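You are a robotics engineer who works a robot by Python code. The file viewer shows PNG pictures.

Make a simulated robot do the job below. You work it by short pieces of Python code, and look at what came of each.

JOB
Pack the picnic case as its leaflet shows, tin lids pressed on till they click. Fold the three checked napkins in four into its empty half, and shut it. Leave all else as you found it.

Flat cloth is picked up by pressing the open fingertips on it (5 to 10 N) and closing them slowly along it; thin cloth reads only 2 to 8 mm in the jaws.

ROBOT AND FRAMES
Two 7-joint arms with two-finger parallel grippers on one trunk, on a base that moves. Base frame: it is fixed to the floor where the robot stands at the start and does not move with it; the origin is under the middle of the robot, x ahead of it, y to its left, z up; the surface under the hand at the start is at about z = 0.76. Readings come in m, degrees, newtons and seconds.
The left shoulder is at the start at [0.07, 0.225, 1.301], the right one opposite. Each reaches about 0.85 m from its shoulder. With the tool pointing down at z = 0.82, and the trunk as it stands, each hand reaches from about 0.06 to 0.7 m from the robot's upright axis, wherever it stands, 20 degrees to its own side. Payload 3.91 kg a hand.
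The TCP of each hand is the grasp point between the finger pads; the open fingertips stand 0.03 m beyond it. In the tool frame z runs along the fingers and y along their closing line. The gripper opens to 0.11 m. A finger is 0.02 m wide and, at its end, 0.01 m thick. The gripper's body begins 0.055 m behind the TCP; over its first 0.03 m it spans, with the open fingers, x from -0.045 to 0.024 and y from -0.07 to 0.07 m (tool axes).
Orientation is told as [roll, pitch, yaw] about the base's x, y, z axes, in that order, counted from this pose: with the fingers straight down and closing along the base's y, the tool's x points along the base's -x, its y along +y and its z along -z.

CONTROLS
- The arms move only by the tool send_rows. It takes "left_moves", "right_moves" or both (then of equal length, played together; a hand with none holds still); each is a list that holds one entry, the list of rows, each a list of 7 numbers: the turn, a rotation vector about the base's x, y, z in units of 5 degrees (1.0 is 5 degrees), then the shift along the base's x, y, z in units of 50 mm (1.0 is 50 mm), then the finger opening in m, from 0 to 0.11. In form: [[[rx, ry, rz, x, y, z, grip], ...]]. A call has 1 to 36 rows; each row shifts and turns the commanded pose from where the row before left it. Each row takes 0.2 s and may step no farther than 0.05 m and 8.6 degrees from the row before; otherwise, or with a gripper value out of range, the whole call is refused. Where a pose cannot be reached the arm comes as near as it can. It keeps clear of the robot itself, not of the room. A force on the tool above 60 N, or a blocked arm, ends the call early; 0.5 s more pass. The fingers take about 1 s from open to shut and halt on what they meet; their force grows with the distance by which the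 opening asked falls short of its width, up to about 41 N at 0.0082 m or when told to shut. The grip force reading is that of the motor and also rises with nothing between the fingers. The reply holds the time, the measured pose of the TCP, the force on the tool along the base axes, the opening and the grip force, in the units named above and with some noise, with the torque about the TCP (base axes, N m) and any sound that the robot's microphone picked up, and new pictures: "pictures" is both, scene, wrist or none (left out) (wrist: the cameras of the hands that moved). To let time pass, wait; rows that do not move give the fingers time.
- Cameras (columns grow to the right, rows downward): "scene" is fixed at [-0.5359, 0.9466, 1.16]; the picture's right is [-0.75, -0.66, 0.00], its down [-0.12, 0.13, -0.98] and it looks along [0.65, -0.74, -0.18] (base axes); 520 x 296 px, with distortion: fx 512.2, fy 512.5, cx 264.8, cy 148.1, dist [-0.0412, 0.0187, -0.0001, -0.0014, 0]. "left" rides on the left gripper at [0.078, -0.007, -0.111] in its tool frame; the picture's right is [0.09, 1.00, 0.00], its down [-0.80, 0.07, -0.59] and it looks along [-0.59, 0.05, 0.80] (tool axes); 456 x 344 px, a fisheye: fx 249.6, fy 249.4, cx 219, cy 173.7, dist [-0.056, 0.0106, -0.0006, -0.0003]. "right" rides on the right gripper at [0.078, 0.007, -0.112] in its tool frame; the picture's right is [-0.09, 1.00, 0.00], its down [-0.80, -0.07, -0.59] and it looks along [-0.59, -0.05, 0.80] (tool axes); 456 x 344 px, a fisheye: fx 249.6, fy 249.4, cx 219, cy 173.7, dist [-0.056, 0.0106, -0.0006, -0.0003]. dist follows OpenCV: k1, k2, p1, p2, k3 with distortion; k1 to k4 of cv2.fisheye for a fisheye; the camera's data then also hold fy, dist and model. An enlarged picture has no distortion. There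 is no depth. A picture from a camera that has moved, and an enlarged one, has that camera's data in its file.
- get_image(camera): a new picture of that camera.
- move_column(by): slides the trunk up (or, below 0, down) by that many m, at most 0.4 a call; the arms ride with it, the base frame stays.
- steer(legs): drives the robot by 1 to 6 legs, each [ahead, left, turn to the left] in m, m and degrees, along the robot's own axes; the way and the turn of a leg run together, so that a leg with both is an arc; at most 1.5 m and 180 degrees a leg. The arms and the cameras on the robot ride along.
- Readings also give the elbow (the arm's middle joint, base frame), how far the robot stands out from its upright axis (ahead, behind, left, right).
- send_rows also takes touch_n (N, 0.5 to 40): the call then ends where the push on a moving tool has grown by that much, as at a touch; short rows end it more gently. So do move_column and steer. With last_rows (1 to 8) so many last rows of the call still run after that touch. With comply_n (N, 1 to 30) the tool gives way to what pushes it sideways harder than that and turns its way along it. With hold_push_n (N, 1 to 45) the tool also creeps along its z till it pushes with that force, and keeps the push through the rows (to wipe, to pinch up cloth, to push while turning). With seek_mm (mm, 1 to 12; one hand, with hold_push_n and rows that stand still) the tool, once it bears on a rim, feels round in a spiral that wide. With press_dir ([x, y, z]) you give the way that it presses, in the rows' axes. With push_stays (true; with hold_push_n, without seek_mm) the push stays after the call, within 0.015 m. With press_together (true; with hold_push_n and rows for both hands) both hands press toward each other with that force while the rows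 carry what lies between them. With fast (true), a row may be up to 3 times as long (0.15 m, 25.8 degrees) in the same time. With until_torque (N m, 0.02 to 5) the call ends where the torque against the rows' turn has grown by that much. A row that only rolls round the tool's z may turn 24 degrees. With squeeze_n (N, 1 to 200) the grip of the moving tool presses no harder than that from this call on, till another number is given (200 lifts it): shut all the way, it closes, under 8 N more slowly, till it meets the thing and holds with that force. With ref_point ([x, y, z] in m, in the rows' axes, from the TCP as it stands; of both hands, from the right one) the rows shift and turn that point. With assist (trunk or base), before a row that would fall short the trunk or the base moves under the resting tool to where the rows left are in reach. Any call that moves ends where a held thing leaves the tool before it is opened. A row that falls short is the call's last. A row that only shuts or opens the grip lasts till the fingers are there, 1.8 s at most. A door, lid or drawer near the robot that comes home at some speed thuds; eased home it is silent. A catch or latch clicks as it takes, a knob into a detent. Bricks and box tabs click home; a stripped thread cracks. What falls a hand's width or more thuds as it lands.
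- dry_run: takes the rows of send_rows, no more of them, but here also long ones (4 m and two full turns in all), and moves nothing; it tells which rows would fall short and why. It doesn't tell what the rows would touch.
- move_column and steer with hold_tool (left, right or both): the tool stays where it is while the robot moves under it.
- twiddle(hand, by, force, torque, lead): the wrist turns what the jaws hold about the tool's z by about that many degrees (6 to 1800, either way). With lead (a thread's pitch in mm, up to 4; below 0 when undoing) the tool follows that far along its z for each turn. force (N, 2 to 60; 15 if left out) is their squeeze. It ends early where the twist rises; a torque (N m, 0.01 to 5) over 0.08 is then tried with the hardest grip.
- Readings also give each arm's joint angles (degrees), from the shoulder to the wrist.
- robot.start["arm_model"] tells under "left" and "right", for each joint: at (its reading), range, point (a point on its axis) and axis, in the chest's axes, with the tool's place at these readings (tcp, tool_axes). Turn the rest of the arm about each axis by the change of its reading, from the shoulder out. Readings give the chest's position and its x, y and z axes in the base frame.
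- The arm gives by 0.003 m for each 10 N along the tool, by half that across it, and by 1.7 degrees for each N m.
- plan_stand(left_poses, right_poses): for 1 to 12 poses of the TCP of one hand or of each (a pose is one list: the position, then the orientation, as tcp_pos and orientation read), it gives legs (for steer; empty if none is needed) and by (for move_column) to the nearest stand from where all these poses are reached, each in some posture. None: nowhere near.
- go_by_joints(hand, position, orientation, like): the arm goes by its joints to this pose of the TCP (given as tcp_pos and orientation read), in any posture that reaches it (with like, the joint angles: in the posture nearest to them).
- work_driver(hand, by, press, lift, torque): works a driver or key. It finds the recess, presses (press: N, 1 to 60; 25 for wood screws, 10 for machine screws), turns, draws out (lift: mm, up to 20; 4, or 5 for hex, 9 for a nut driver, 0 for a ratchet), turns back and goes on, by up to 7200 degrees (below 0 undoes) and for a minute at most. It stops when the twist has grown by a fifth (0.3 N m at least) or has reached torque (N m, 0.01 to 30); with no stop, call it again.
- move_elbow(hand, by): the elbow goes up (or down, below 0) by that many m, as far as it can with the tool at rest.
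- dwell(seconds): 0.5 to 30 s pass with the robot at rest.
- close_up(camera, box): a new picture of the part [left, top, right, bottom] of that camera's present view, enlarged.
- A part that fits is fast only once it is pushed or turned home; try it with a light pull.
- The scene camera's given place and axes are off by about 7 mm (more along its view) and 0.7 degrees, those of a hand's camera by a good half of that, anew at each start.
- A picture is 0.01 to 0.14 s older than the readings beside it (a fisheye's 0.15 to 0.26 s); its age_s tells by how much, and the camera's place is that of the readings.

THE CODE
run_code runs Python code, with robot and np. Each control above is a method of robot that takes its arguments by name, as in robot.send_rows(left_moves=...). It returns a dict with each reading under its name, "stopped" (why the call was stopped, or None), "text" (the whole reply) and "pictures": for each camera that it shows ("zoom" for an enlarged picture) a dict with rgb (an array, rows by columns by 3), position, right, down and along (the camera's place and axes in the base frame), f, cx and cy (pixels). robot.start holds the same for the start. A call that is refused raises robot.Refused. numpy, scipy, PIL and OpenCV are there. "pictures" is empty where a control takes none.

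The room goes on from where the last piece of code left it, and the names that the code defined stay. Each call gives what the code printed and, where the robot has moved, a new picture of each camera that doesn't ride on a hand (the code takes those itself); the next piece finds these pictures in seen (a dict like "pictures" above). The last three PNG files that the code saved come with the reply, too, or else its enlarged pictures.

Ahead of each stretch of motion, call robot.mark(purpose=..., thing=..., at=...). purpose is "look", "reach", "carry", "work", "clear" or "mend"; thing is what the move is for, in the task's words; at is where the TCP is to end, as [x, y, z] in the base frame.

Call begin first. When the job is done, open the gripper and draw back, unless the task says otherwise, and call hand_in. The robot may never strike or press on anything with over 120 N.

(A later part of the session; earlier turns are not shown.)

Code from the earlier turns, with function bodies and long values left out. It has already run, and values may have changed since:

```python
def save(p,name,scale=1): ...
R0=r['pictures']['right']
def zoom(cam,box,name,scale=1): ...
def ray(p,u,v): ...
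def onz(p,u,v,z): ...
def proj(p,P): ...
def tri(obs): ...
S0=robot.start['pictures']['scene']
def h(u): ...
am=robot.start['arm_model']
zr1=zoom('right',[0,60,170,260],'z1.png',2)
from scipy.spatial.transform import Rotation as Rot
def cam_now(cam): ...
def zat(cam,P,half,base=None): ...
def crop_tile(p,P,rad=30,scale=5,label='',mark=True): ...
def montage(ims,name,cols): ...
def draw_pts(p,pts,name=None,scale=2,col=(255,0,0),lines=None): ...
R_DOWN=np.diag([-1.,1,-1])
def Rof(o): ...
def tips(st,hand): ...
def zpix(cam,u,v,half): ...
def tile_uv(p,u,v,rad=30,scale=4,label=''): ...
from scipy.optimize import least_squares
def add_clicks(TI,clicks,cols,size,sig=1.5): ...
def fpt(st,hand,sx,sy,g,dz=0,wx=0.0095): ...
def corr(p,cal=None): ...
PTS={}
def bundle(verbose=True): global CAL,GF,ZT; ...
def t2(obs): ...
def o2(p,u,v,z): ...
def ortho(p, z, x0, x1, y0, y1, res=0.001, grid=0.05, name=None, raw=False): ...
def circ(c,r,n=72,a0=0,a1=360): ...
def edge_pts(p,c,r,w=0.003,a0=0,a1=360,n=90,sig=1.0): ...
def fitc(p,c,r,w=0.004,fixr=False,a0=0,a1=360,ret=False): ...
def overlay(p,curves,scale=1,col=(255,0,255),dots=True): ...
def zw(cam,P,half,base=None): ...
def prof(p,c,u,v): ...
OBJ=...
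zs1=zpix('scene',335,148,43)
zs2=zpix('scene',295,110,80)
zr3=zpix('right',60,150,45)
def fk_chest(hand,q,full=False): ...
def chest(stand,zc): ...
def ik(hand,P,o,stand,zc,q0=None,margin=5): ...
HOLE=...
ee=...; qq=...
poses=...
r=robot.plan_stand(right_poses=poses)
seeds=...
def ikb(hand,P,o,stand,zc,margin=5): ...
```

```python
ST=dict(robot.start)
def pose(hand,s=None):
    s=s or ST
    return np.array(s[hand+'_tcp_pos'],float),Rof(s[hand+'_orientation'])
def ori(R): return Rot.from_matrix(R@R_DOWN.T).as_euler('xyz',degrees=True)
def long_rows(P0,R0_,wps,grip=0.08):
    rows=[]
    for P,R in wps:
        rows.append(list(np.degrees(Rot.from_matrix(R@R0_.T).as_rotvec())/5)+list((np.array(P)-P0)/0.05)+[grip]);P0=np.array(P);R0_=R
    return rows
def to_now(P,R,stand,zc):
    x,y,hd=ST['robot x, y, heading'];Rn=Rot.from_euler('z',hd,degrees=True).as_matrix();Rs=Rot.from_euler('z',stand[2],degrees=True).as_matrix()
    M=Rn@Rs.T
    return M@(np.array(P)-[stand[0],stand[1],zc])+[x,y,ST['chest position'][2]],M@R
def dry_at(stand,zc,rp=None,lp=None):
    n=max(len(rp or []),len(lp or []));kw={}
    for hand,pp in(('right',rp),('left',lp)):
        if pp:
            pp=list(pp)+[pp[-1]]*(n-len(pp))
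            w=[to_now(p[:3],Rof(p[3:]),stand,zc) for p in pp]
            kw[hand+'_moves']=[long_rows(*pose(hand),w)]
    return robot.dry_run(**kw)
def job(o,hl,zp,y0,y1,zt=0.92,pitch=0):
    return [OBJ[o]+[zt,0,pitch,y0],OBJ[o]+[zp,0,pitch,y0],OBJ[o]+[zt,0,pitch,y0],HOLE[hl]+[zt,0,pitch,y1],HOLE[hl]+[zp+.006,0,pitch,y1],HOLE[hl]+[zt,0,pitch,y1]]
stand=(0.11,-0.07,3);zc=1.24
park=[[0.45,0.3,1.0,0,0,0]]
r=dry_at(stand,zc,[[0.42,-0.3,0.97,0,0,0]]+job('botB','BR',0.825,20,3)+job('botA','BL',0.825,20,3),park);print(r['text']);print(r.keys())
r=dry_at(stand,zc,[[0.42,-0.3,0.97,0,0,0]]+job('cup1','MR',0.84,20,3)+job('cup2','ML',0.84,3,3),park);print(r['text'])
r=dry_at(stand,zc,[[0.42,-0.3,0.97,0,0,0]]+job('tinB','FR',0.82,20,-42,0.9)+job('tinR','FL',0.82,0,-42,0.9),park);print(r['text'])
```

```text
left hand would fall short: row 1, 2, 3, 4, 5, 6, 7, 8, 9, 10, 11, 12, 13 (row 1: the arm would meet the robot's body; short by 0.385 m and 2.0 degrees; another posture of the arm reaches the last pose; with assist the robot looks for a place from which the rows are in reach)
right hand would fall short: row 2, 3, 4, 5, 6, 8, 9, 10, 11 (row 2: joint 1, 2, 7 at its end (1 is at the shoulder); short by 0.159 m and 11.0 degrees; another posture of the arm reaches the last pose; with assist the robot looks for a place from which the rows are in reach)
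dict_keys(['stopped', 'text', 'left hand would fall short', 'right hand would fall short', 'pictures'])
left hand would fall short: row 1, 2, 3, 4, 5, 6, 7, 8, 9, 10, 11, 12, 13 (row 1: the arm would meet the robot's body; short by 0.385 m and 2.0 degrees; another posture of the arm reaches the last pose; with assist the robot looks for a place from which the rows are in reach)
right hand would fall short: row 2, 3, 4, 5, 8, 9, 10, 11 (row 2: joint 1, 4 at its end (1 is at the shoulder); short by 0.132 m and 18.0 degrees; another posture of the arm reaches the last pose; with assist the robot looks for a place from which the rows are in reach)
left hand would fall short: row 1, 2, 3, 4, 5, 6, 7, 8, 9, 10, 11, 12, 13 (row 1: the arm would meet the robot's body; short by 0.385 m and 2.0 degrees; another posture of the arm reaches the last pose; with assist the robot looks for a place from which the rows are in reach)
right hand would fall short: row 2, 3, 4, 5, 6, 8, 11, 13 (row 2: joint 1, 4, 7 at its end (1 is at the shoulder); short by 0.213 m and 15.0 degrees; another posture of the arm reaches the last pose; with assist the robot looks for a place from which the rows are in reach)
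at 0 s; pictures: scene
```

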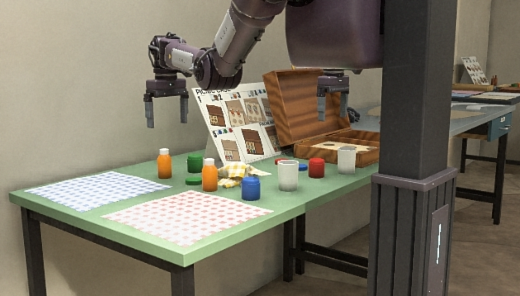

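```python
AX={h_:np.array(am[h_]['axis'])/np.linalg.norm(am[h_]['axis'],axis=1)[:,None] for h_ in am}
PT={h_:np.array(am[h_]['point']) for h_ in am}; RG=np.array(am['left']['range'])
def skew(a): return np.array([[0,-a[2],a[1]],[a[2],0,-a[0]],[-a[1],a[0],0]])
SK={h_:[(skew(a),skew(a)@skew(a)) for a in AX[h_]] for h_ in am}
I3=np.eye(3)
def fkj(hand,q):
    m=am[hand];R=I3;t=np.zeros(3);ps=np.zeros((7,3));ax=np.zeros((7,3))
    d=np.radians(np.asarray(q)-m['at']);s=np.sin(d);c=1-np.cos(d)
    for i in range(7):
        p=PT[hand][i];ps[i]=R@p+t;ax[i]=R@AX[hand][i]
        R=R@(I3+s[i]*SK[hand][i][0]+c[i]*SK[hand][i][1]);t=ps[i]-R@p
    P=R@m['tcp']+t;Rt=R@np.array(m['tool_axes']).T
    J=np.vstack([np.cross(ax,P-ps).T,ax.T])
    return P,Rt,J,ps
def rerr(Ra,Rb):
    M=Ra@Rb.T;v=np.array([M[2,1]-M[1,2],M[0,2]-M[2,0],M[1,0]-M[0,1]])/2;s=np.linalg.norm(v);c=(np.trace(M)-1)/2
    return v*(np.arctan2(s,c)/s) if s>1e-9 else v
def solve(hand,q,Pl,Rl,it=20,clip=True,lam=1e-4):
    q=np.array(q,float)
    for i in range(it):
        P,R,J,ps=fkj(hand,q);e=np.concatenate([Pl-P,rerr(Rl,R)*0.2])
        if np.linalg.norm(e)<2e-4: break
        J=J.copy();J[3:]*=0.2
        for k in range(3):
            dq=np.degrees(J.T@np.linalg.solve(J@J.T+lam*np.eye(6),e))
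            if not clip: break
            blk=((q>=RG[:,1]-1)&(dq>0))|((q<=RG[:,0]+1)&(dq<0))
            if not blk.any(): break
            J[:,blk]=0
        mx=np.abs(dq).max()
        if mx>15: dq*=15/mx
        q=q+dq
        if clip: q=np.clip(q,RG[:,0]+1,RG[:,1]-1)
    P,R,J,ps=fkj(hand,q);e=np.concatenate([Pl-P,rerr(Rl,R)*0.2])
    return q,np.linalg.norm(e),ps
def marg(q): return np.minimum(q-RG[:,0],RG[:,1]-q)
def swivel(hand,ps):
    s=ps[1];w=ps[5];e=ps[3];n=(w-s)/np.linalg.norm(w-s);dn=np.array([0,0,-1.]);dn=dn-n*(dn@n);dn/=np.linalg.norm(dn)
    out=np.cross(dn,n)*(1 if hand=='right' else -1);v=e-s
    return np.degrees(np.arctan2(v@out,v@dn))
def manifold(hand,p,stand,zc):
    c,Rc=chest(stand,zc);Pl=Rc.T@(np.array(p[:3])-c);Rl=Rc.T@Rof(p[3:])
    best=None
    for s in seeds:
        s=np.array(s,float)
        if hand=='left': s=s*[1,1,-1,1,-1,1,-1]
        q,e,ps=solve(hand,s,Pl,Rl,40)
        if e<1e-3: best=q;break
    if best is None: return []
    out=[]
    for sg in(1,-1):
        q=best.copy();prev=None
        for k in range(70):
            P,R,J,ps=fkj(hand,q);n=np.linalg.svd(J)[2][-1]
            if prev is None: n=n*sg
            elif n@prev<0: n=-n
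            prev=n
            out.append((swivel(hand,ps),marg(q).min(),marg(q).argmin()+1,q.copy()))
            q,e,ps=solve(hand,q+n*8,Pl,Rl,6,clip=False)
            if marg(q).min()<-25 or e>2e-3: break
    return sorted(out,key=lambda a:a[0])
def show_man(hand,p,stand,zc,lab=''):
    m=manifold(hand,p,stand,zc);s=''
    for sw in range(-30,131,10):
        c=[a for a in m if abs(a[0]-sw)<5]
        if c: a=max(c,key=lambda a:a[1]); s+=f'{a[1]:4.0f}/{a[2]}'
        else: s+='     .'
    print(f'{lab:6s}',s)
print('swivel now',[swivel(h_,fkj(h_,am[h_]['at'])[3]) for h_ in am])
for stand,zc in (((0.11,-0.07,3),1.30),((0.08,-0.1,12),1.28)):
    print(stand,zc);print('      ',''.join(f'{sw:6d}' for sw in range(-30,131,10)))
    for n,z,yaw in (('botA',.825,20),('botB',.825,20),('botB',.92,20),('tinG',.82,20),('tinB',.82,45),('tinB',.9,45),('cup1',.84,20),('cup1',.92,20),('cup2',.84,0),('cup2',.92,0),('tinR',.82,0),('lidG',.79,20),('lidR',.79,0)):
        show_man('right',OBJ[n]+[z,0,0,yaw],stand,zc,n)
    for n,z,yaw in (('BL',.83,3),('BR',.83,3),('BR',.92,3),('MR',.92,3),('FL',.82,-42),('FL',.9,-42),('FR',.82,-42),('FR',.9,-42)):
        show_man('right',HOLE[n]+[z,0,0,yaw],stand,zc,n)
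```

```text
swivel now [np.float64(0.10907464100157417), np.float64(109.51942816599477)]
(0.11, -0.07, 3) 1.3
          -30   -20   -10     0    10    20    30    40    50    60    70    80    90   100   110   120   130
botA      3/2   3/2   4/2   5/2   6/2   6/2   6/2   6/2   6/2   6/2   6/2   6/2   5/4     .   4/4   4/4   3/4
botB        .     .     .  19/2     .     .     .     .     .     .     .     .     .     .     .     .     .
botB     -6/2   2/6   5/6   5/6   5/6   1/6  -6/6 -11/6 -21/6     .     .     .     .     .     .     .     .
tinG      5/2   9/2  13/2  17/2  20/2  22/2  24/2  24/2  22/5  18/5  17/5  16/5  14/5  14/5  14/5  15/5  19/5
tinB    -15/5   1/5  20/6  21/6  20/6   5/5 -12/5 -21/5     .     .     .     .     .     .     .     .     .
tinB      2/6   5/6   8/6   8/6   8/6   6/6   2/6  -2/6  -9/6 -16/5 -24/5     .     .     .     .     .     .
cup1     -0/5  19/5  19/4  17/4  19/4  20/4  -1/5 -15/5 -23/5     .     .     .     .     .     .     .     .
cup1      6/4   5/4   5/4   4/4   5/4   6/4   7/4   6/6   3/6  -7/5 -19/5     .     .     .     .     .     .
cup2        .     .     .     .     .     .     . -24/5 -14/5  -5/5  -1/5  -2/3  -5/3  -5/3  -1/3  11/3  21/4
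cup2    -10/2  -9/2  -4/2   1/2   8/6   8/6   6/6   3/6  -1/6  -8/5 -19/5     .     .     .     .     .     .
tinR    -18/5  -3/5   5/2  14/2  21/5  -4/5 -16/5     .     .     .     .     .     .     .     .     .     .
lidG     -2/2   4/2  11/2  15/2  17/2  19/2  20/2  16/5  13/5  12/5  12/5  13/5  15/5  18/5  22/5  23/2  20/2
lidR      1/5   7/5  24/2  26/6  27/6   5/5   1/5   1/5   3/5   4/5   9/5  12/5  16/5  21/5  28/5  34/5  28/3
BL        5/5  11/5  25/5  24/6  26/5  11/5   5/5   2/5   2/5   2/5   4/5   6/5  10/5  13/5  19/5  25/5  31/5
BR       33/5  36/6  33/6  30/6  33/6  36/4  34/4  30/5  25/5  23/5  20/4  18/4  16/4  14/4  12/4  11/4   9/4
BR        2/5   5/5  17/6  16/6  17/6   8/5   2/5  -1/5  -2/5  -3/5  -3/5  -2/5  -1/5   2/5   5/5  10/5  17/5
MR          .     .     .     .     .     .     . -23/5 -18/5 -14/5  -9/5  -7/5  -2/5   4/5   9/5  18/5   2/3
FL      -20/5  -6/5  19/6  20/2  19/6 -10/5 -19/5     .     .     .     .     .     .     .     .     .     .
FL       -1/6   5/6   7/6   7/6   7/6   5/6  -1/6  -8/6 -14/6 -21/6     .     .     .     .     .     .     .
FR       11/5  23/5  28/6  26/6  28/6  21/5  13/5   8/5   6/5   6/5   7/5   8/5  10/5  14/5  19/5  25/5  31/5
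FR      -18/5  -5/5  11/6  12/6  11/6  -5/5 -18/5 -24/6     .     .     .     .     .     .     .     .     .
(0.08, -0.1, 12) 1.28
          -30   -20   -10     0    10    20    30    40    50    60    70    80    90   100   110   120   130
botA      8/2   9/2  10/2  12/2  13/2  14/2  14/2  12/4  12/4     .     .   7/4   6/4   5/4     .     .   2/4
botB    -21/5 -13/5  13/2  17/6  15/6 -10/5 -22/5     .     .     .     .     .     .     .     .     .     .
botB     -7/6  -1/6   2/6   3/6   2/6  -1/6  -6/6 -13/6 -22/6     .     .     .     .     .     .     .     .
tinG     11/2  13/2  18/2  22/2  24/2  27/2  24/5  21/5  16/5  13/5  12/5  11/5  10/5  10/5  12/5  15/5  21/5
tinB     -4/5  13/6  17/6  18/6  17/6  13/6  -2/5 -16/5 -24/5     .     .     .     .     .     .     .     .
tinB     -1/6   2/6   4/6   4/6   4/6   2/6  -1/6  -6/6 -12/6 -18/6 -23/6     .     .     .     .     .     .
cup1     11/2  17/4  16/4  14/4  15/4  17/6  15/5  -6/5 -14/5     .     .     .     .     .     .     .     .
cup1      4/4   3/4   3/4   3/4   3/4   3/4   4/4   3/6   0/6  -3/6 -12/5 -24/5     .     .     .     .     .
cup2        .     .     .     .     .     .     .     . -22/5 -12/5  -3/2   2/2   4/3   5/3   8/3  17/4  16/4
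cup2    -10/2 -11/2  -9/2  -4/2   4/2   4/4   4/6   2/6  -2/6  -5/6 -15/5     .     .     .     .     .     .
tinR     -9/2  -5/2   1/2  10/2  18/4  19/4  -4/5 -15/5 -25/5     .     .     .     .     .     .     .     .
lidG      2/2   7/2  12/2  18/2  20/2  21/2  15/5  10/5   8/5   8/5   8/5  10/5  12/5  15/5  19/5  24/5  27/3
lidR    -11/5 -12/5 -14/5  22/6 -13/5 -13/5 -10/5  -8/5  -4/5  -0/5   4/5   8/5  14/5  19/5  25/5  32/5  25/3
BL       -9/5  -8/5  -2/5  19/6   1/5  -8/5  -9/5  -8/5  -5/5  -2/5  -1/5   3/5   7/5  13/5  18/5  26/5  30/5
BR       23/5  30/6  29/6  26/6  28/6  30/6  21/5  15/5  13/5  10/5   9/5   8/5   8/5   9/5  11/5  15/5  21/5
BR      -16/5 -16/5 -14/5  11/6 -15/5 -16/5 -15/5 -14/5 -12/5 -11/5  -9/5  -7/5  -3/5   0/5   6/5  12/5  16/5
MR       -8/6  -1/6   5/6   6/6   6/6  -0/6 -10/6 -17/6     .     .     .     .     .     .     .     .     .
FL       -3/5  11/6  16/6  17/6  16/6  11/6  -8/5 -18/5     .     .     .     .     .     .     .     .     .
FL       -3/6   2/6   4/6   4/6   4/6   1/6  -2/6  -8/6 -14/6 -20/6     .     .     .     .     .     .     .
FR       -3/5   1/5  14/5  22/6  18/5   0/5  -3/5  -4/5  -2/5  -1/5   2/5   5/5   7/5  12/5  15/5   6/1  -4/1
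FR       -6/6   1/6   8/6   8/6   7/6   2/6  -8/6 -16/6     .     .     .     .     .     .     .     .     .
at 0 s; pictures: none, as the robot has not moved
```

```python
def track(hand,q,wps,stand,zc,P0=None,step=0.01,verbose=True):
    c,Rc=chest(stand,zc);P,R,_,_=fkj(hand,q);out=[]
    for p in wps:
        Pl=Rc.T@(np.array(p[:3])-c);Rl=Rc.T@Rof(p[3:]);rv=rerr(Rl,R)
        n=int(max(np.linalg.norm(Pl-P)/step,np.linalg.norm(rv)/0.04,1))+1;me=0;mm=999
        for k in range(1,n+1):
            q,e,ps=solve(hand,q,P+(Pl-P)*k/n,Rot.from_rotvec(rv*k/n).as_matrix()@R,6);me=max(me,e);mm=min(mm,marg(q).min())
        P,R=Pl,Rl
        if verbose: print(np.round(p,2),f'err {me*1000:.0f} marg {mm:.0f} sw {swivel(hand,ps):.0f}',q.round(0),(Rc@ps[3]+c).round(2))
    return q
now=(0,-0.0035,0.1)
for tgt in ([0.36,0.35,1.06,0,0,0],[0.45,0.30,0.97,0,0,0],[0.5,0.32,0.97,0,0,0],[0.45,0.30,0.97,0,-15,0],[0.45,0.22,0.97,0,0,0]):
    track('left',am['left']['at'],[tgt],now,1.3007)
    print('   ',robot.dry_run(left_moves=[long_rows(*pose('left'),[(tgt[:3],Rof(tgt[3:]))])])['text'])
# posture change for the right arm
for tgt in ([0.385,0.03,0.97,0,0,25],[0.385,0.03,0.97,0,-15,25],[0.36,-0.05,0.97,0,-15,25],[0.4,-0.2,0.97,0,-15,10]):
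    c,Rc=chest(now,1.3007)
    m=manifold('right',tgt,now,1.3007); m=[a for a in m if abs(a[0]-8)<6]
    if not m: print('none');continue
    a=max(m,key=lambda a:a[1]);q1=a[3];print(tgt,a[:3],q1.round(0))
    q0=np.array(am['right']['at'])
    for s in np.linspace(0,1,6):
        P,R,_,ps=fkj('right',q0+(q1-q0)*s);print('    ',(Rc@P+c).round(3),ori(Rc@R).round(0),(Rc@ps[3]+c).round(2))
```

```text
[0.36 0.35 1.06 0.   0.   0.  ] err 63 marg 1 sw 3 [ -12.   -1.   20.  138.    5. -114.  -25.] [0.03 0.22 1.  ]
    left hand would fall short: row 1 (row 1: the arm would meet the robot's body; short by 0.383 m and 0.0 degrees; another posture of the arm reaches the last pose; with assist the robot looks for a place from which the rows are in reach)
[0.45 0.3  0.97 0.   0.   0.  ] err 15 marg 1 sw 3 [   4.    4.    8.  112.    7. -114.  -15.] [0.11 0.25 1.  ]
    left hand would fall short: row 1 (row 1: the arm would meet the robot's body; short by 0.258 m and 0.0 degrees; another posture of the arm reaches the last pose; with assist the robot looks for a place from which the rows are in reach)
[0.5  0.32 0.97 0.   0.   0.  ] err 7 marg 1 sw 0 [  16.    4.   12.   99.    0. -114.  -13.] [0.17 0.25 1.02]
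    left hand would fall short: row 1 (row 1: the arm would meet the robot's body; short by 0.221 m and 0.0 degrees; another posture of the arm reaches the last pose; with assist the robot looks for a place from which the rows are in reach)
[  0.45   0.3    0.97   0.   -15.     0.  ] err 0 marg 7 sw -9 [   1.   -8.   20.  119.  -14. -104.   -8.] [0.1  0.19 1.  ]
    left hand would fall short: row 1 (row 1: the arm would meet the robot's body; short by 0.237 m and 11.0 degrees; another posture of the arm reaches the last pose; with assist the robot looks for a place from which the rows are in reach)
[0.45 0.22 0.97 0.   0.   0.  ] err 16 marg 1 sw 3 [   3.    3.   -3.  114.    7. -114.   -3.] [0.11 0.24 1.  ]
    left hand would fall short: row 1 (row 1: the arm would meet the robot's body; short by 0.213 m and 0.0 degrees; another posture of the arm reaches the last pose; with assist the robot looks for a place from which the rows are in reach)
none
[0.385, 0.03, 0.97, 0, -15, 25] (np.float64(5.704641645463493), np.float64(11.383817840166046), np.int64(6)) [   5.    2.  -44.  116.    2. -104.   18.]
     [ 0.337 -0.383  0.978] [-0. -0.  0.] [ 0.1  -0.52  1.32]
     [ 0.386 -0.34   0.924] [  2. -18.   7.] [ 0.07 -0.52  1.23]
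     [ 0.425 -0.277  0.895] [ -2. -30.  10.] [ 0.06 -0.48  1.14]
     [ 0.443 -0.194  0.888] [ -6. -32.  12.] [ 0.06 -0.41  1.06]
     [ 0.431 -0.088  0.909] [ -6. -25.  15.] [ 0.08 -0.32  1.02]
     [0.385 0.03  0.97 ] [  0. -15.  25.] [ 0.11 -0.23  1.  ]
[0.36, -0.05, 0.97, 0, -15, 25] (np.float64(2.313968209854763), np.float64(12.060080981317498), np.int64(6)) [  -8.    8.  -32.  129.   -1. -103.    9.]
     [ 0.337 -0.383  0.978] [-0. -0.  0.] [ 0.1  -0.52  1.32]
     [ 0.377 -0.331  0.929] [  1. -18.  11.] [ 0.07 -0.52  1.23]
     [ 0.408 -0.271  0.911] [ -5. -30.  17.] [ 0.04 -0.48  1.15]
     [ 0.418 -0.209  0.912] [-11. -32.  19.] [ 0.03 -0.42  1.08]
     [ 0.401 -0.137  0.929] [-10. -25.  20.] [ 0.03 -0.35  1.03]
     [ 0.36 -0.05  0.97] [  0. -15.  25.] [ 0.04 -0.26  1.  ]
[0.4, -0.2, 0.97, 0, -15, 10] (np.float64(3.1848755343567774), np.float64(12.105566436839041), np.int64(6)) [ -12.    4.   -7.  130.   13. -103.  -14.]
     [ 0.337 -0.383  0.978] [-0. -0.  0.] [ 0.1  -0.52  1.32]
     [ 0.409 -0.331  0.956] [ -0. -25.  14.] [ 0.06 -0.52  1.23]
     [ 0.462 -0.304  0.969] [-13. -40.  21.] [ 0.04 -0.48  1.15]
     [ 0.474 -0.296  0.981] [-22. -40.  19.] [ 0.02 -0.42  1.08]
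     [ 0.448 -0.272  0.974] [-18. -29.  11.] [ 0.02 -0.34  1.03]
     [ 0.4  -0.2   0.97] [  0. -15.  10.] [ 0.03 -0.24  1.  ]
at 0 s; pictures: scene
```

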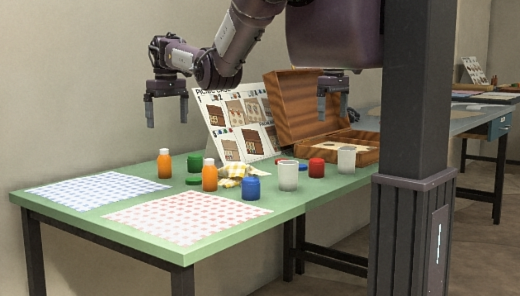

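```python
import time
def solve_sw(hand,q,Pl,Rl,sw,it=25):
    q=np.array(q,float)
    for i in range(it):
        P,R,J,ps=fkj(hand,q);s0=swivel(hand,ps)
        e=np.concatenate([Pl-P,rerr(Rl,R)*0.2,[np.radians((sw-s0+180)%360-180)*0.1]])
        if np.linalg.norm(e)<3e-4: break
        # swivel gradient
        g=np.zeros(7);ax=J[3:].T
        for j in range(5):
            p2=ps.copy();p2[j+1:]+=1e-4*np.cross(ax[j],ps[j+1:]-ps[j]);g[j]=np.radians(swivel(hand,p2)-s0)/1e-4
        A=np.vstack([J[:3],J[3:]*0.2,g*0.1])
        dq=np.degrees(A.T@np.linalg.solve(A@A.T+2e-5*np.eye(7),e));mx=np.abs(dq).max()
        if mx>25: dq*=25/mx
        q=q+dq
    return q,np.linalg.norm(e),ps
def comfort(q):
    m=marg(q);m[1]=min(m[1],q[1]+8);m[3]=min(m[3],q[3]-12);m[6]=99
    return m.min(),m.argmin()+1
# table over (radius, direction, drop) for the right arm, tool vertical
t0=time.time()
for sw in (20,45,70):
  for drop in (0.38,0.48,0.58):
    print('swivel',sw,'drop',drop,' dirs',list(range(-110,71,20)))
    for r in (0.15,0.25,0.35,0.45,0.52,0.58):
        s=''
        for d in range(-110,71,20):
            Pl=np.array([0.065+r*np.cos(np.radians(d)),-0.222+r*np.sin(np.radians(d)),-drop]);Rl=Rof([0,0,d])
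            q,e,ps=solve_sw('right',[10,35,-20-d*0.5,80,-30,-60,20],Pl,Rl,sw)
            c=comfort(q); s+=f'{c[0]:4.0f}/{c[1]}' if e<1e-3 else '     .'
        print('  ',r,s)
print(time.time()-t0)
```

```text
swivel 20 drop 0.38  dirs [-110, -90, -70, -50, -30, -10, 10, 30, 50, 70]
   0.15  -39/2 -73/5 -73/5 -73/5 -73/5 -73/5 -73/5 -73/5 -73/5 -73/5
   0.25  -72/5 -72/5 -72/5 -72/5 -72/5 -72/5 -72/5 -72/5 -72/5 -72/5
   0.35  -68/5 -68/5 -68/5 -68/5 -68/5 -68/5 -68/5 -68/5 -68/5 -68/5
   0.45  -58/5 -58/5 -58/5 -58/5 -58/5 -58/5 -58/5 -58/5 -58/5 -58/5
   0.52  -34/5 -34/5 -34/5 -21/5 -21/5 -21/5 -21/5 -21/5 -34/5 -46/2
   0.58   19/3  24/4  24/4  24/4  24/4  21/2   5/2 -10/2 -25/2 -38/2
swivel 20 drop 0.48  dirs [-110, -90, -70, -50, -30, -10, 10, 30, 50, 70]
   0.15  -24/2 -20/2 -15/5 -15/5 -15/5 -15/5 -15/5 -15/5 -15/5 -15/5
   0.25  -39/5 -39/5 -39/5 -39/5 -39/5 -39/5 -39/5 -39/5 -39/5 -39/5
   0.35  -31/5 -31/5 -31/5 -31/5 -31/5 -31/5 -31/5 -31/5 -31/5 -31/5
   0.45    1/5   1/5   1/5   1/5   1/5   1/5   1/5   1/5  -6/2 -13/2
   0.52   31/3  32/5  32/5  32/5  32/5  21/2  10/2  -2/2 -13/2 -22/2
   0.58   13/4  13/4  13/4  13/4  13/4  13/4   4/2 -11/2 -25/2 -37/2
swivel 20 drop 0.58  dirs [-110, -90, -70, -50, -30, -10, 10, 30, 50, 70]
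   0.15  -32/2 -28/2 -19/2  -7/2   6/2  19/2  31/2  36/4  36/4  36/4
   0.25  -13/2  -9/2  -3/2   5/2  12/2  20/2  26/2  29/2  30/2  29/2
   0.35    5/2  10/2  14/2  17/2  20/2  20/2  20/2  18/2  14/2  10/2
   0.45   24/2  29/2  31/2  30/2  26/2  20/2  13/2   5/2  -2/2  -8/2
   0.52   13/4  13/4  13/4  13/4  13/4  13/4   5/2  -7/2 -19/2 -28/2
   0.58      .     .     .     .     .     .     .     .     .     .
swivel 45 drop 0.38  dirs [-110, -90, -70, -50, -30, -10, 10, 30, 50, 70]
   0.15  -46/5 -46/5 -46/5 -46/5 -46/5 -46/5 -46/5 -46/5 -46/5 -46/5
   0.25  -44/5 -44/5 -44/5 -44/5 -44/5 -44/5 -44/5 -44/5 -44/5 -44/5
   0.35  -39/5 -39/5 -39/5 -39/5 -39/5 -39/5 -39/5 -39/5 -39/5 -39/5
   0.45  -30/5 -30/5 -30/5 -30/5 -30/5 -30/5 -30/5 -30/5 -30/5 -30/5
   0.52  -15/5 -15/5 -15/5 -15/5 -15/5 -15/5 -15/5 -15/5 -18/2 -32/2
   0.58   14/4  14/4  14/4  14/4  14/4  14/4   8/2  -9/2 -26/2 -41/2
swivel 45 drop 0.48  dirs [-110, -90, -70, -50, -30, -10, 10, 30, 50, 70]
   0.15  -24/2 -12/2  -1/5  -1/5  -1/5  -1/5  -1/5  -1/5  -1/5  -1/5
   0.25  -15/5 -14/5 -14/5 -14/5 -14/5 -14/5 -14/5 -14/5 -14/5 -14/5
   0.35  -13/5 -13/5 -13/5 -13/5 -13/5 -13/5 -13/5 -13/5 -13/5 -13/5
   0.45   -2/5  -2/5  -2/5  -2/5  -2/5  -2/5  -2/5  -1/5  -2/2 -14/2
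   0.52   16/5  16/5  16/5  16/5  16/5  16/5  14/2  -0/2 -14/2 -26/2
   0.58    5/4   5/4   5/4   5/4   5/4   5/4   5/4 -11/2 -27/2 -40/2
swivel 45 drop 0.58  dirs [-110, -90, -70, -50, -30, -10, 10, 30, 50, 70]
   0.15  -26/2 -14/2  -1/2  13/2  24/1  32/1  37/4  37/4  37/4  37/4
   0.25   -8/2   2/2  13/2  23/2  25/5  25/5  25/5  25/5  25/5  24/2
   0.35    9/2  18/2  21/5  21/5  21/5  21/5  21/5  21/5  16/2   6/2
   0.45   28/2  30/5  30/5  30/5  30/5  29/2  19/2   8/2  -3/2 -13/2
   0.52    6/4   6/4   6/4   6/4   6/4   6/4   6/4  -8/2 -20/2 -31/2
   0.58      .     .     .     .     .     .     .     .     .     .
swivel 70 drop 0.38  dirs [-110, -90, -70, -50, -30, -10, 10, 30, 50, 70]
   0.15  -20/5 -20/5 -20/5 -20/5 -20/5 -20/5 -20/5 -20/5 -20/5 -20/5
   0.25  -20/5 -20/5 -20/5 -20/5 -20/5 -20/5 -20/5 -20/5 -20/5 -20/5
   0.35  -18/5 -18/5 -18/5 -18/5 -18/5 -18/5 -18/5 -18/5 -18/5 -18/5
   0.45  -14/5 -14/5 -14/5 -14/5 -14/5 -14/5 -14/5 -14/5 -14/5 -18/2
   0.52   -9/5  -9/5  -9/5  -9/5  -9/5  -9/5  -8/5  -8/5 -14/2 -31/2
   0.58    7/4   7/4   7/4   7/4   7/4   7/4   7/4 -10/2 -27/2 -44/2
swivel 70 drop 0.48  dirs [-110, -90, -70, -50, -30, -10, 10, 30, 50, 70]
   0.15  -14/2   3/2   9/1  12/5  12/5  12/5  12/5  12/5  12/5  12/5
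   0.25    1/2   2/5   2/5   2/5   2/5   2/5   2/5   2/5   2/5   2/5
   0.35    0/5   0/5   0/5   0/5   0/5   0/5   0/5   0/5   0/5   0/2
   0.45    3/5   3/5   3/5   3/5   3/5   3/5   3/5   3/5  -0/2 -16/2
   0.52   11/5  11/5  11/5  11/5  11/5  11/5  11/5   1/2 -15/2 -30/2
   0.58   -0/4  -0/4  -0/4  -0/4  -0/4  -0/4  -0/4 -12/2 -28/2 -42/2
swivel 70 drop 0.58  dirs [-110, -90, -70, -50, -30, -10, 10, 30, 50, 70]
   0.15  -13/2   3/2  14/1  18/1  28/1  37/4  37/4  37/4  32/3  17/3
   0.25    1/2  15/2  24/1  27/5  27/5  27/5  27/5  27/5  27/5  15/2
   0.35   15/2  21/5  21/5  21/5  21/5  21/5  21/5  21/5  14/2   0/2
   0.45   24/5  24/5  24/5  24/5  24/5  24/5  23/2   9/2  -5/2 -18/2
   0.52    1/4   1/4   1/4   1/4   1/4   1/4   1/4  -9/2 -22/2 -34/2
   0.58      .     .     .     .     .     .     .     .     .     .
2.3596367835998535
at 0 s; pictures: none, as the robot has not moved
```

```python
S1=(0.17,-0.13,20);ZC=1.41
def w2l(p,stand,zc):
    c,Rc=chest(stand,zc);return Rc.T@(np.array(p[:3])-c)
def arc_job(o,hl,zp,y0,y1,via,zt=0.92):
    return [OBJ[o]+[zt,0,0,y0],OBJ[o]+[zp,0,0,y0],OBJ[o]+[zt,0,0,y0],via+[zt,0,0,(y0+y1)/2],HOLE[hl]+[zt,0,0,y1],HOLE[hl]+[zp+.006,0,0,y1],HOLE[hl]+[zt,0,0,y1],via+[zt,0,0,(y0+y1)/2]]
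rp=[[0.62,-0.3,0.93,0,0,20]]+arc_job('botB','BR',0.825,35,-20,[0.58,-0.35])+arc_job('botA','BL',0.825,30,-20,[0.58,-0.35])
lp=[[0.56,0.2,0.92,0,0,20],[0.48,0.26,0.92,0,0,20]]
print(dry_at(S1,ZC,rp,lp)['text'])
q=track('right',am['right']['at'],rp,S1,ZC)
q=track('left',am['left']['at'],lp,S1,ZC)
```

```text
right hand would fall short: row 1, 2, 3, 4, 5, 6 (row 1: joint 1, 2 at its end (1 is at the shoulder); short by 0.024 m and 0.0 degrees; another posture of the arm reaches the last pose; with assist the robot looks for a place from which the rows are in reach)
[ 0.62 -0.3   0.93  0.    0.   20.  ] err 32 marg 1 sw 163 [-65. 146.   2. 113. -13.  -1. 150.] [ 0.59 -0.39  1.5 ]
[ 0.51 -0.03  0.92  0.    0.   35.  ] err 164 marg 1 sw 137 [-65. 146.  24. 126. -13.  -6. 147.] [ 0.59 -0.39  1.5 ]
[ 0.51 -0.03  0.82  0.    0.   35.  ] err 235 marg 1 sw 142 [-65. 146.  17. 125.  -9.  -7. 144.] [ 0.59 -0.39  1.5 ]
[ 0.51 -0.03  0.92  0.    0.   35.  ] err 227 marg 1 sw 138 [-65. 146.  22. 125. -11.  -5. 146.] [ 0.59 -0.39  1.5 ]
[ 0.58 -0.35  0.92  0.    0.    7.5 ] err 159 marg 1 sw 172 [-65. 146.  -8. 117.  -6.  -5. 159.] [ 0.59 -0.39  1.5 ]
[  0.56  -0.7    0.92   0.     0.   -20.  ] err 29 marg 1 sw 174 [-48. 102. -35.  76.  -7.  22. 137.] [ 0.46 -0.58  1.43]
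[  0.56  -0.7    0.83   0.     0.   -20.  ] err 0 marg 12 sw 137 [-19.  69. -25.  50. -43.  10.  95.] [ 0.39 -0.58  1.3 ]
[  0.56  -0.7    0.92   0.     0.   -20.  ] err 0 marg 1 sw 130 [-65.  73.  26.  69. -51.   6.  99.] [ 0.35 -0.61  1.36]
[ 0.58 -0.35  0.92  0.    0.    7.5 ] err 0 marg 1 sw 87 [ -9.  62. -19. 106. -70. -34. 115.] [ 0.4  -0.56  1.26]
[ 0.73 -0.03  0.92  0.    0.   30.  ] err 0 marg 1 sw 70 [ 52.   9. -54.  41. -74. -43.  93.] [ 0.55 -0.26  1.24]
[ 0.73 -0.03  0.82  0.    0.   30.  ] err 0 marg 3 sw 145 [ 53.  -6. -51.   5. -47. -37.  62.] [ 0.53 -0.19  1.24]
[ 0.73 -0.03  0.92  0.    0.   30.  ] err 0 marg 8 sw 77 [ 54.  10. -61.  41. -74. -37.  97.] [ 0.56 -0.26  1.25]
[ 0.58 -0.35  0.92  0.    0.    5.  ] err 0 marg 4 sw 102 [ 10.  72. -47. 108. -60. -27. 124.] [ 0.44 -0.57  1.31]
[  0.55  -0.61   0.92   0.     0.   -20.  ] err 0 marg 25 sw 156 [ -6.  99. -60.  93. -23.   7. 132.] [ 0.43 -0.59  1.44]
[  0.55  -0.61   0.83   0.     0.   -20.  ] err 0 marg 41 sw 149 [ -5.  81. -58.  75. -27.   5. 122.] [ 0.42 -0.59  1.35]
[  0.55  -0.61   0.92   0.     0.   -20.  ] err 0 marg 40 sw 156 [ -7.  99. -60.  92. -23.   7. 132.] [ 0.43 -0.59  1.44]
[ 0.58 -0.35  0.92  0.    0.    5.  ] err 0 marg 23 sw 102 [  9.  72. -45. 108. -61. -27. 124.] [ 0.44 -0.57  1.31]
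[ 0.56  0.2   0.92  0.    0.   20.  ] err 0 marg 9 sw -0 [  6.  -1.  -5.  86. -11. -93.  15.] [0.21 0.12 1.11]
[ 0.48  0.26  0.92  0.    0.   20.  ] err 0 marg 22 sw -1 [ -4.  -1.   9.  98. -15. -93.   6.] [0.16 0.1  1.11]
at 0 s; pictures: scene
```

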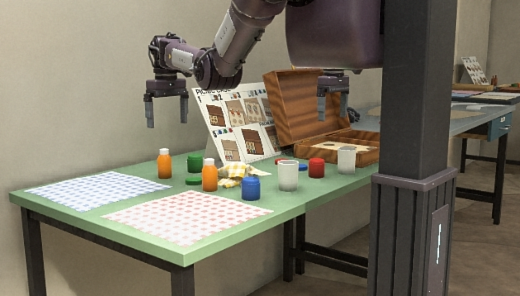

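```python
def q_for(hand,p,stand,zc,sw):
    c,Rc=chest(stand,zc);Pl=Rc.T@(np.array(p[:3])-c);Rl=Rc.T@Rof(p[3:])
    d=np.degrees(np.arctan2(Pl[1]+(0.222 if hand=='right' else -0.228),Pl[0]-0.065))
    s=np.array([10,35,-20-d*0.5,80,-30,-60,20]) if hand=='right' else np.array([10,35,20-d*0.5,80,30,-60,-20])
    q,e,ps=solve_sw(hand,s,Pl,Rl,sw,50);q[6]=(q[6]+180)%360-180
    return q,e
ZC=1.42
rp=arc_job('botB','BR',0.825,35,-20,[0.60,-0.35])+arc_job('botA','BL',0.825,30,-20,[0.60,-0.35])
for sw in (50,70):
    q,e=q_for('right',rp[0],S1,ZC,sw);print(sw,q.round(0),e)
    q2=track('right',q,rp,S1,ZC)
c,Rc=chest(S1,ZC);q0=np.array(am['right']['at'])
for s in np.linspace(0,1,6):
    P,R,_,ps=fkj('right',q0+(q-q0)*s);print('    ',(Rc@P+c).round(3),ori(Rc@R).round(0),(Rc@ps[3]+c).round(2))
q=corr(S0)
for n,(u,v) in dict(top=(192,88.5),bot=(224,166)).items():
    w=ray(q,u,v);print(n,[ (q['position']+w*(yy-q['position'][1])/w[1]).round(3) for yy in (-0.21,-0.225)])
q=corr(zs2)
for n,(u,v) in dict(lid_top_in=(388,44),lid_top_out=(307,74),lid_bot_out=(424,535),lid_bot_in=(504,512)).items():
    w=ray(q,h(u),h(v));nb=np.array([-np.sin(np.radians(3.2)),np.cos(np.radians(3.2)),0]);print(n,(q['position']+w*((PTS['case_nl']-q['position'])@nb)/(w@nb)).round(3))
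```

```text
50 [ 31.  15. -60.  84. -88. -56. 127.] 0.00016601485376234535
[ 0.51 -0.03  0.92  0.    0.   35.  ] err 0 marg -4 sw 50 [ 31.  15. -60.  84. -88. -56. 127.] [ 0.48 -0.32  1.17]
[ 0.51 -0.03  0.82  0.    0.   35.  ] err 0 marg 1 sw 59 [ 32.  15. -74.  70. -60. -48. 108.] [ 0.48 -0.31  1.17]
[ 0.51 -0.03  0.92  0.    0.   35.  ] err 0 marg 1 sw 62 [ 39.  18. -72.  86. -83. -47. 132.] [ 0.52 -0.32  1.2 ]
[ 0.6  -0.35  0.92  0.    0.    7.5 ] err 0 marg 1 sw 105 [ 22.  71. -59. 103. -59. -24. 121.] [ 0.46 -0.56  1.32]
[  0.56  -0.7    0.92   0.     0.   -20.  ] err 0 marg 27 sw 160 [  5.  94. -73.  73. -23.  19. 123.] [ 0.42 -0.6   1.42]
[  0.56  -0.7    0.83   0.     0.   -20.  ] err 0 marg 50 sw 158 [  7.  75. -73.  52. -25.  20. 116.] [ 0.43 -0.58  1.33]
[  0.56  -0.7    0.92   0.     0.   -20.  ] err 0 marg 49 sw 160 [  4.  93. -73.  73. -23.  19. 123.] [ 0.42 -0.6   1.42]
[ 0.6  -0.35  0.92  0.    0.    7.5 ] err 0 marg 25 sw 104 [ 21.  71. -58. 103. -59. -24. 121.] [ 0.46 -0.56  1.32]
[ 0.73 -0.03  0.92  0.    0.   30.  ] err 0 marg 8 sw 84 [ 56.   9. -68.  40. -71. -32.  98.] [ 0.56 -0.26  1.26]
[ 0.73 -0.03  0.82  0.    0.   30.  ] err 0 marg 2 sw 144 [ 51.  -6. -42.   4. -39. -42.  52.] [ 0.52 -0.19  1.25]
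[ 0.73 -0.03  0.92  0.    0.   30.  ] err 0 marg 2 sw 87 [ 57.   9. -71.  40. -71. -29. 100.] [ 0.56 -0.26  1.27]
[ 0.6  -0.35  0.92  0.    0.    5.  ] err 0 marg 9 sw 105 [ 24.  72. -61. 103. -58. -24. 124.] [ 0.46 -0.56  1.32]
[  0.55  -0.61   0.92   0.     0.   -20.  ] err 0 marg 27 sw 153 [  8.  97. -73.  91. -26.   6. 129.] [ 0.42 -0.6   1.44]
[  0.55  -0.61   0.83   0.     0.   -20.  ] err 0 marg 43 sw 152 [  8.  80. -74.  73. -24.   6. 124.] [ 0.43 -0.58  1.35]
[  0.55  -0.61   0.92   0.     0.   -20.  ] err 0 marg 43 sw 153 [  8.  96. -73.  91. -26.   6. 129.] [ 0.42 -0.6   1.44]
[ 0.6  -0.35  0.92  0.    0.    5.  ] err 0 marg 26 sw 105 [ 23.  72. -60. 103. -58. -24. 124.] [ 0.46 -0.56  1.32]
70 [ 45.  18. -80.  87. -79. -41. 135.] 1.4801667484577966e-06
[ 0.51 -0.03  0.92  0.    0.   35.  ] err 0 marg 5 sw 70 [ 45.  18. -80.  87. -79. -41. 135.] [ 0.53 -0.32  1.22]
[ 0.51 -0.03  0.82  0.    0.   35.  ] err 0 marg 7 sw 72 [ 41.  15. -87.  70. -59. -39. 118.] [ 0.51 -0.3   1.2 ]
[ 0.51 -0.03  0.92  0.    0.   35.  ] err 0 marg 4 sw 70 [ 45.  18. -80.  86. -80. -42. 135.] [ 0.53 -0.32  1.22]
[ 0.6  -0.35  0.92  0.    0.    7.5 ] err 0 marg 5 sw 109 [ 32.  73. -71. 103. -56. -22. 123.] [ 0.47 -0.56  1.33]
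[  0.56  -0.7    0.92   0.     0.   -20.  ] err 0 marg 29 sw 159 [ 18.  93. -85.  73. -24.  19. 122.] [ 0.42 -0.6   1.42]
[  0.56  -0.7    0.83   0.     0.   -20.  ] err 0 marg 50 sw 162 [ 15.  76. -87.  53. -20.  22. 121.] [ 0.43 -0.57  1.33]
[  0.56  -0.7    0.92   0.     0.   -20.  ] err 0 marg 50 sw 159 [ 18.  93. -85.  73. -24.  19. 122.] [ 0.42 -0.6   1.42]
[ 0.6  -0.35  0.92  0.    0.    7.5 ] err 0 marg 28 sw 109 [ 32.  73. -71. 103. -56. -22. 123.] [ 0.47 -0.56  1.33]
[ 0.73 -0.03  0.92  0.    0.   30.  ] err 0 marg 11 sw 93 [ 60.  10. -77.  40. -70. -24. 103.] [ 0.57 -0.25  1.27]
[ 0.73 -0.03  0.82  0.    0.   30.  ] err 0 marg 2 sw 145 [ 51.  -6. -42.   4. -39. -42.  52.] [ 0.52 -0.19  1.25]
[ 0.73 -0.03  0.92  0.    0.   30.  ] err 0 marg 2 sw 87 [ 57.   9. -71.  40. -71. -29. 100.] [ 0.56 -0.26  1.27]
[ 0.6  -0.35  0.92  0.    0.    5.  ] err 0 marg 9 sw 106 [ 24.  72. -61. 103. -58. -24. 124.] [ 0.46 -0.56  1.32]
[  0.55  -0.61   0.92   0.     0.   -20.  ] err 0 marg 27 sw 153 [  9.  97. -73.  91. -26.   6. 129.] [ 0.42 -0.6   1.44]
[  0.55  -0.61   0.83   0.     0.   -20.  ] err 0 marg 43 sw 152 [  8.  80. -74.  73. -24.   6. 124.] [ 0.43 -0.58  1.35]
[  0.55  -0.61   0.92   0.     0.   -20.  ] err 0 marg 43 sw 153 [  9.  96. -73.  91. -26.   6. 129.] [ 0.42 -0.6   1.44]
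[ 0.6  -0.35  0.92  0.    0.    5.  ] err 0 marg 26 sw 105 [ 24.  72. -61. 103. -58. -24. 124.] [ 0.46 -0.56  1.32]
     [ 0.616 -0.372  1.097] [-0. -0. 20.] [ 0.44 -0.59  1.44]
     [ 0.601 -0.365  1.032] [5. 2. 7.] [ 0.42 -0.59  1.36]
     [ 0.576 -0.3    0.968] [10.  7.  4.] [ 0.43 -0.56  1.28]
     [ 0.547 -0.201  0.928] [12. 10.  9.] [ 0.46 -0.49  1.23]
     [ 0.521 -0.103  0.915] [ 9.  8. 21.] [ 0.5  -0.41  1.2 ]
     [ 0.515 -0.027  0.92 ] [-0. -0. 35.] [ 0.53 -0.32  1.22]
top [array([ 0.791, -0.21 ,  1.025]), array([ 0.808, -0.225,  1.023])]
bot [array([ 0.643, -0.21 ,  0.779]), array([ 0.658, -0.225,  0.774])]
lid_top_in [ 0.689 -0.524  1.077]
lid_top_out [ 0.748 -0.521  1.058]
lid_bot_out [ 0.662 -0.525  0.795]
lid_bot_in [ 0.606 -0.529  0.815]
at 0 s; pictures: none, as the robot has not moved
```

```python
from scipy.spatial.transform import Slerp
GRIP={'left':0.11,'right':0.11}
LOG=[]
def upd(r,show=True):
    global ST
    for k,v in r.items():
        if k not in('pictures',): ST[k]=v
    LOG.append({k:v for k,v in r.items() if k!='pictures'})
    if show: brief(r)
    return r
def brief(r):
    s=f"t={r.get('clock')} stop={r.get('stopped')}"
    for h_ in('left','right'):
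        if h_+'_tcp_pos' in r and (h_ in SHOW):
            s+=f"\n  {h_}: {r[h_+'_tcp_pos']} {r[h_+'_orientation']} F{r[h_+'_wrist_force']} T{r[h_+'_ft_torque']} open {r[h_+'_opening']} gf {r[h_+'_grasp_force']} q{np.round(r[h_+'_joint angles']).astype(int).tolist()}"
    known=('clock','left_','right_','trunk travel','robot x','stands out','chest ','at ')
    ex=[l for l in r['text'].split('\n') if not l.startswith(known)]
    print(s, 'base',r.get('robot x, y, heading'),'zc',r.get('chest position',[0,0,0])[2], ex if ex else '')
SHOW=['left','right']
def dense_path(nodes,blend):
    # nodes: array (n,k) in a joint metric space; returns fractional-index weights blended at the corners
    n=len(nodes);W=np.eye(n);out=[W[0]]
    L=np.linalg.norm(np.diff(nodes,axis=0),axis=1)+1e-9
    for i in range(1,n):
        if i<n-1:
            b=blend[i] if hasattr(blend,'__len__') else blend
            fa=min(0.5 if i>1 else 0.8,b/L[i-1]);fb=min(0.5 if i<n-2 else 0.8,b/L[i])
            A=W[i]+(W[i-1]-W[i])*fa;B=W[i]+(W[i+1]-W[i])*fb
            s=out[-1]
            out+= [s+(A-s)*t for t in np.linspace(0,1,30)[1:]]
            out+= [(1-t)**2*A+2*t*(1-t)*W[i]+t*t*B for t in np.linspace(0,1,30)[1:]]
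        else:
            s=out[-1];out+=[s+(W[i]-s)*t for t in np.linspace(0,1,30)[1:]]
    return np.array(out)
def plan(paths,v=0.04,w=7.0,blend=0.05,ease=(1,1),start=None,hold=0):
    # paths: {hand:[ [x,y,z,roll,pitch,yaw(,grip)], ...]} equal lengths
    hands=list(paths);N={}
    for h_ in hands:
        P0,Rr=pose(h_) if not(start and h_ in start) else (np.array(start[h_][:3]),Rof(start[h_][3:6]))
        g=GRIP[h_];nodes=[np.concatenate([P0,np.zeros(3),[g]])]
        for p in paths[h_]:
            if len(p)>6: g=p[6]
            nodes.append(np.concatenate([p[:3],Rot.from_matrix(Rof(p[3:6])@Rr.T).as_rotvec(),[g]]))
        N[h_]=(np.array(nodes),Rr)
    Wt=dense_path(np.hstack([N[h_][0][:,:3] for h_ in hands])/np.sqrt(len(hands)),blend)
    cost=np.zeros(len(Wt)-1)
    for h_ in hands:
        X=Wt@N[h_][0];d=np.diff(X,axis=0)
        cost=np.maximum(cost,np.maximum(np.linalg.norm(d[:,:3],axis=1)/v,np.degrees(np.linalg.norm(d[:,3:6],axis=1))/w))
    S=np.concatenate([[0],np.cumsum(cost+1e-9)]);T=S[-1]
    n=max(1,int(np.ceil(T)))
    while True:
        sp=np.ones(n)
        if n>=3:
            if ease[0]: sp[0]*=0.4; 
            if ease[1]: sp[-1]*=0.3
        if n>=5:
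            if ease[0]: sp[1]*=0.8
            if ease[1]: sp[-2]*=0.65
        if sp.sum()>=T*0.999: break
        n+=1
    ss=np.cumsum(sp)/sp.sum()*T
    Ws=np.stack([np.interp(ss,S,Wt[:,k]) for k in range(Wt.shape[1])],1)
    rows={}
    for h_ in hands:
        X=np.vstack([N[h_][0][0],Ws@N[h_][0]]);rr=[]
        for a,b in zip(X[:-1],X[1:]):
            dr=(Rot.from_rotvec(b[3:6])*Rot.from_rotvec(a[3:6]).inv()).as_rotvec()
            rr.append([float(t) for t in list(np.degrees(dr)/5)+list((b[:3]-a[:3])/0.05)+[np.clip(b[6],0,0.11)]])
        rr+=[[0,0,0,0,0,0,rr[-1][6]]]*hold
        rows[h_]=rr
    return rows
def send(rows,check=True,show=True,**kw):
    n=len(next(iter(rows.values())))
    if check:
        d=robot.dry_run(**{h_+'_moves':[r[:36]] for h_,r in rows.items()})
        if 'fall short' in d['text'] and any('would fall short' in k for k in d): 
            raise RuntimeError('DRY: '+d['text'])
    for i in range(0,n,36):
        r=robot.send_rows(**{h_+'_moves':[rr[i:i+36]] for h_,rr in rows.items()},**kw)
        for h_,rr in rows.items(): GRIP[h_]=rr[i:i+36][-1][6]
        upd(r,show)
        if r['stopped']: break
    return r
def go(hand,wps,v=0.04,w=7.0,blend=0.05,ease=(1,1),hold=0,check=True,**kw):
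    return send(plan({hand:wps},v,w,blend,ease,hold=hold),check,**kw)
def drive_to(stand,**kw):
    x,y,hd=ST['robot x, y, heading'];th=np.radians(stand[2]-hd)
    d=Rot.from_euler('z',-np.radians(hd)-th/2).apply([stand[0]-x,stand[1]-y,0])/np.sinc(th/2/np.pi)
    return upd(robot.steer(legs=[[float(d[0]),float(d[1]),float(np.degrees(th))]],**kw))
S1=(0.185,-0.125,20);ZC=1.41
robot.mark(purpose='reach',thing='bottle',at=OBJ['botB']+[0.825])
upd(robot.move_column(by=0.11))
lp=[to_now([0.58,0.2,0.95],Rof([0,0,20]),S1,ST['chest position'][2]),to_now([0.48,0.27,0.93],Rof([0,0,20]),S1,ST['chest position'][2])]
lp=[list(P)+list(ori(R)) for P,R in lp];print(np.round(lp,3))
go('left',lp,blend=0.1)
```

```text
t=1.9 stop=None
  left: [0.6341, 0.022, 1.0803] [0.1, 0.2, 0.0] F[0.4, 0.0, -1.3] T[-0.08, 0.04, -0.09] open 0.11 gf 0.0 q[46, -15, -13, 52, -2, -101, 21]
  right: [0.3395, -0.385, 1.0831] [0.1, 0.1, 0.0] F[-1.9, 1.0, -1.0] T[-0.19, -0.29, -0.12] open 0.11 gf 0.0 q[-24, 94, 8, 122, -75, -5, 123] base [0.0001, -0.0035, 0.1] zc 1.4106 
[[0.482 0.168 0.95  0.    0.    0.1  ]
 [0.412 0.268 0.93  0.    0.    0.1  ]]
t=2.8 stop=stopped in row 3 (left hand): the arm was blocked (arm near the robot's body); the commanded pose is now the measured one
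  left: [0.6259, 0.0289, 1.0737] [0.2, 0.2, -0.1] F[-0.4, -0.5, -0.2] T[-0.04, -0.03, 0.0] open 0.11 gf 0.0 q[44, -14, -13, 56, -2, -102, 21]
  right: [0.3397, -0.3858, 1.0829] [0.1, 0.2, 0.0] F[0.0, 1.6, -1.5] T[-0.35, 0.06, -0.14] open 0.11 gf 0.1 q[-24, 94, 8, 122, -75, -5, 122] base [0.0001, -0.0035, 0.1] zc 1.4106 ["left joints allow a turn about the tool's z of: [0.0, -120.0]", 'stops so far: 1', "stopped in row 3 (left hand): the arm was blocked (arm near the robot's body); the commanded pose is now the measured one"]
at 3 s; pictures: scene
```

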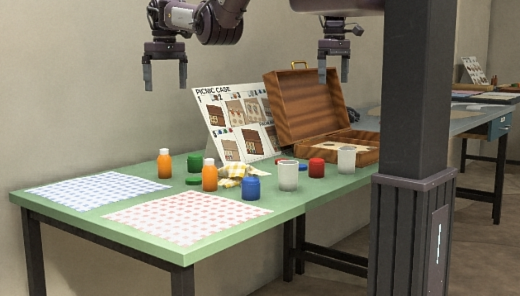

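```python
L1=cam_now('left');R1=cam_now('right');L1['cam']='left';R1['cam']='right'
now=ST['robot x, y, heading'];zc=ST['chest position'][2]
for sw in (30,50,70):
    q,e=q_for('left',[0.412,0.268,0.93,0,0,0],now,zc,sw);print(sw,q.round(0),e)
tgt=[0.42,0.27,0.91,0,0,0]
q,e=q_for('left',tgt,now,zc,70);print(q.round(0),e)
c,Rc=chest(now,zc);q0=np.array(ST['left_joint angles'])
for s in np.linspace(0,1,9):
    qq=q0+(q-q0)*s;P,R,_,ps=fkj('left',qq);print('    ',(Rc@P+c).round(3),ori(Rc@R).round(0),(Rc@ps[3]+c).round(2),qq[:2].round(0))
save(R1,'z2.png',2)
lf=zpix('scene',240,123,60);save(lf,'z1.png',2)
YL1=zw('left',[0.55,-0.18,0.78],45,L1);save(YL1,'z3.png',2)
```

```text
30 [  11.   22.  -32.   85.  104. -115.  -76.] 6.660711105374402e-06
50 [  20.   31.  -52.   81.  116. -130.  -73.] 1.651992758609282e-05
70 [  33.   37.  -75.   78.  125. -144.  -67.] 2.1300239671628317e-05
[  34.   34.  -76.   69.  129. -148.  -72.] 0.00021752475785606108
     [0.623 0.032 1.079] [-0. -0.  0.] [0.28 0.15 1.21] [ 44. -14.]
     [0.606 0.084 1.065] [7. 4. 3.] [0.28 0.18 1.21] [42. -8.]
     [0.584 0.125 1.051] [11.  8.  7.] [0.28 0.21 1.2 ] [41. -2.]
     [0.557 0.156 1.035] [13. 10. 10.] [0.28 0.23 1.19] [40.  4.]
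     [0.53  0.181 1.015] [12. 12. 11.] [0.27 0.26 1.19] [39. 10.]
     [0.502 0.202 0.991] [10. 11. 11.] [0.26 0.29 1.19] [38. 16.]
     [0.476 0.222 0.964] [7. 9. 9.] [0.25 0.32 1.19] [37. 22.]
     [0.448 0.245 0.936] [3. 5. 5.] [0.24 0.35 1.19] [35. 28.]
     [0.42 0.27 0.91] [-0.  0.  0.] [0.22 0.37 1.2 ] [34. 34.]
at 3 s; pictures: z2.png, z1.png, z3.png
```

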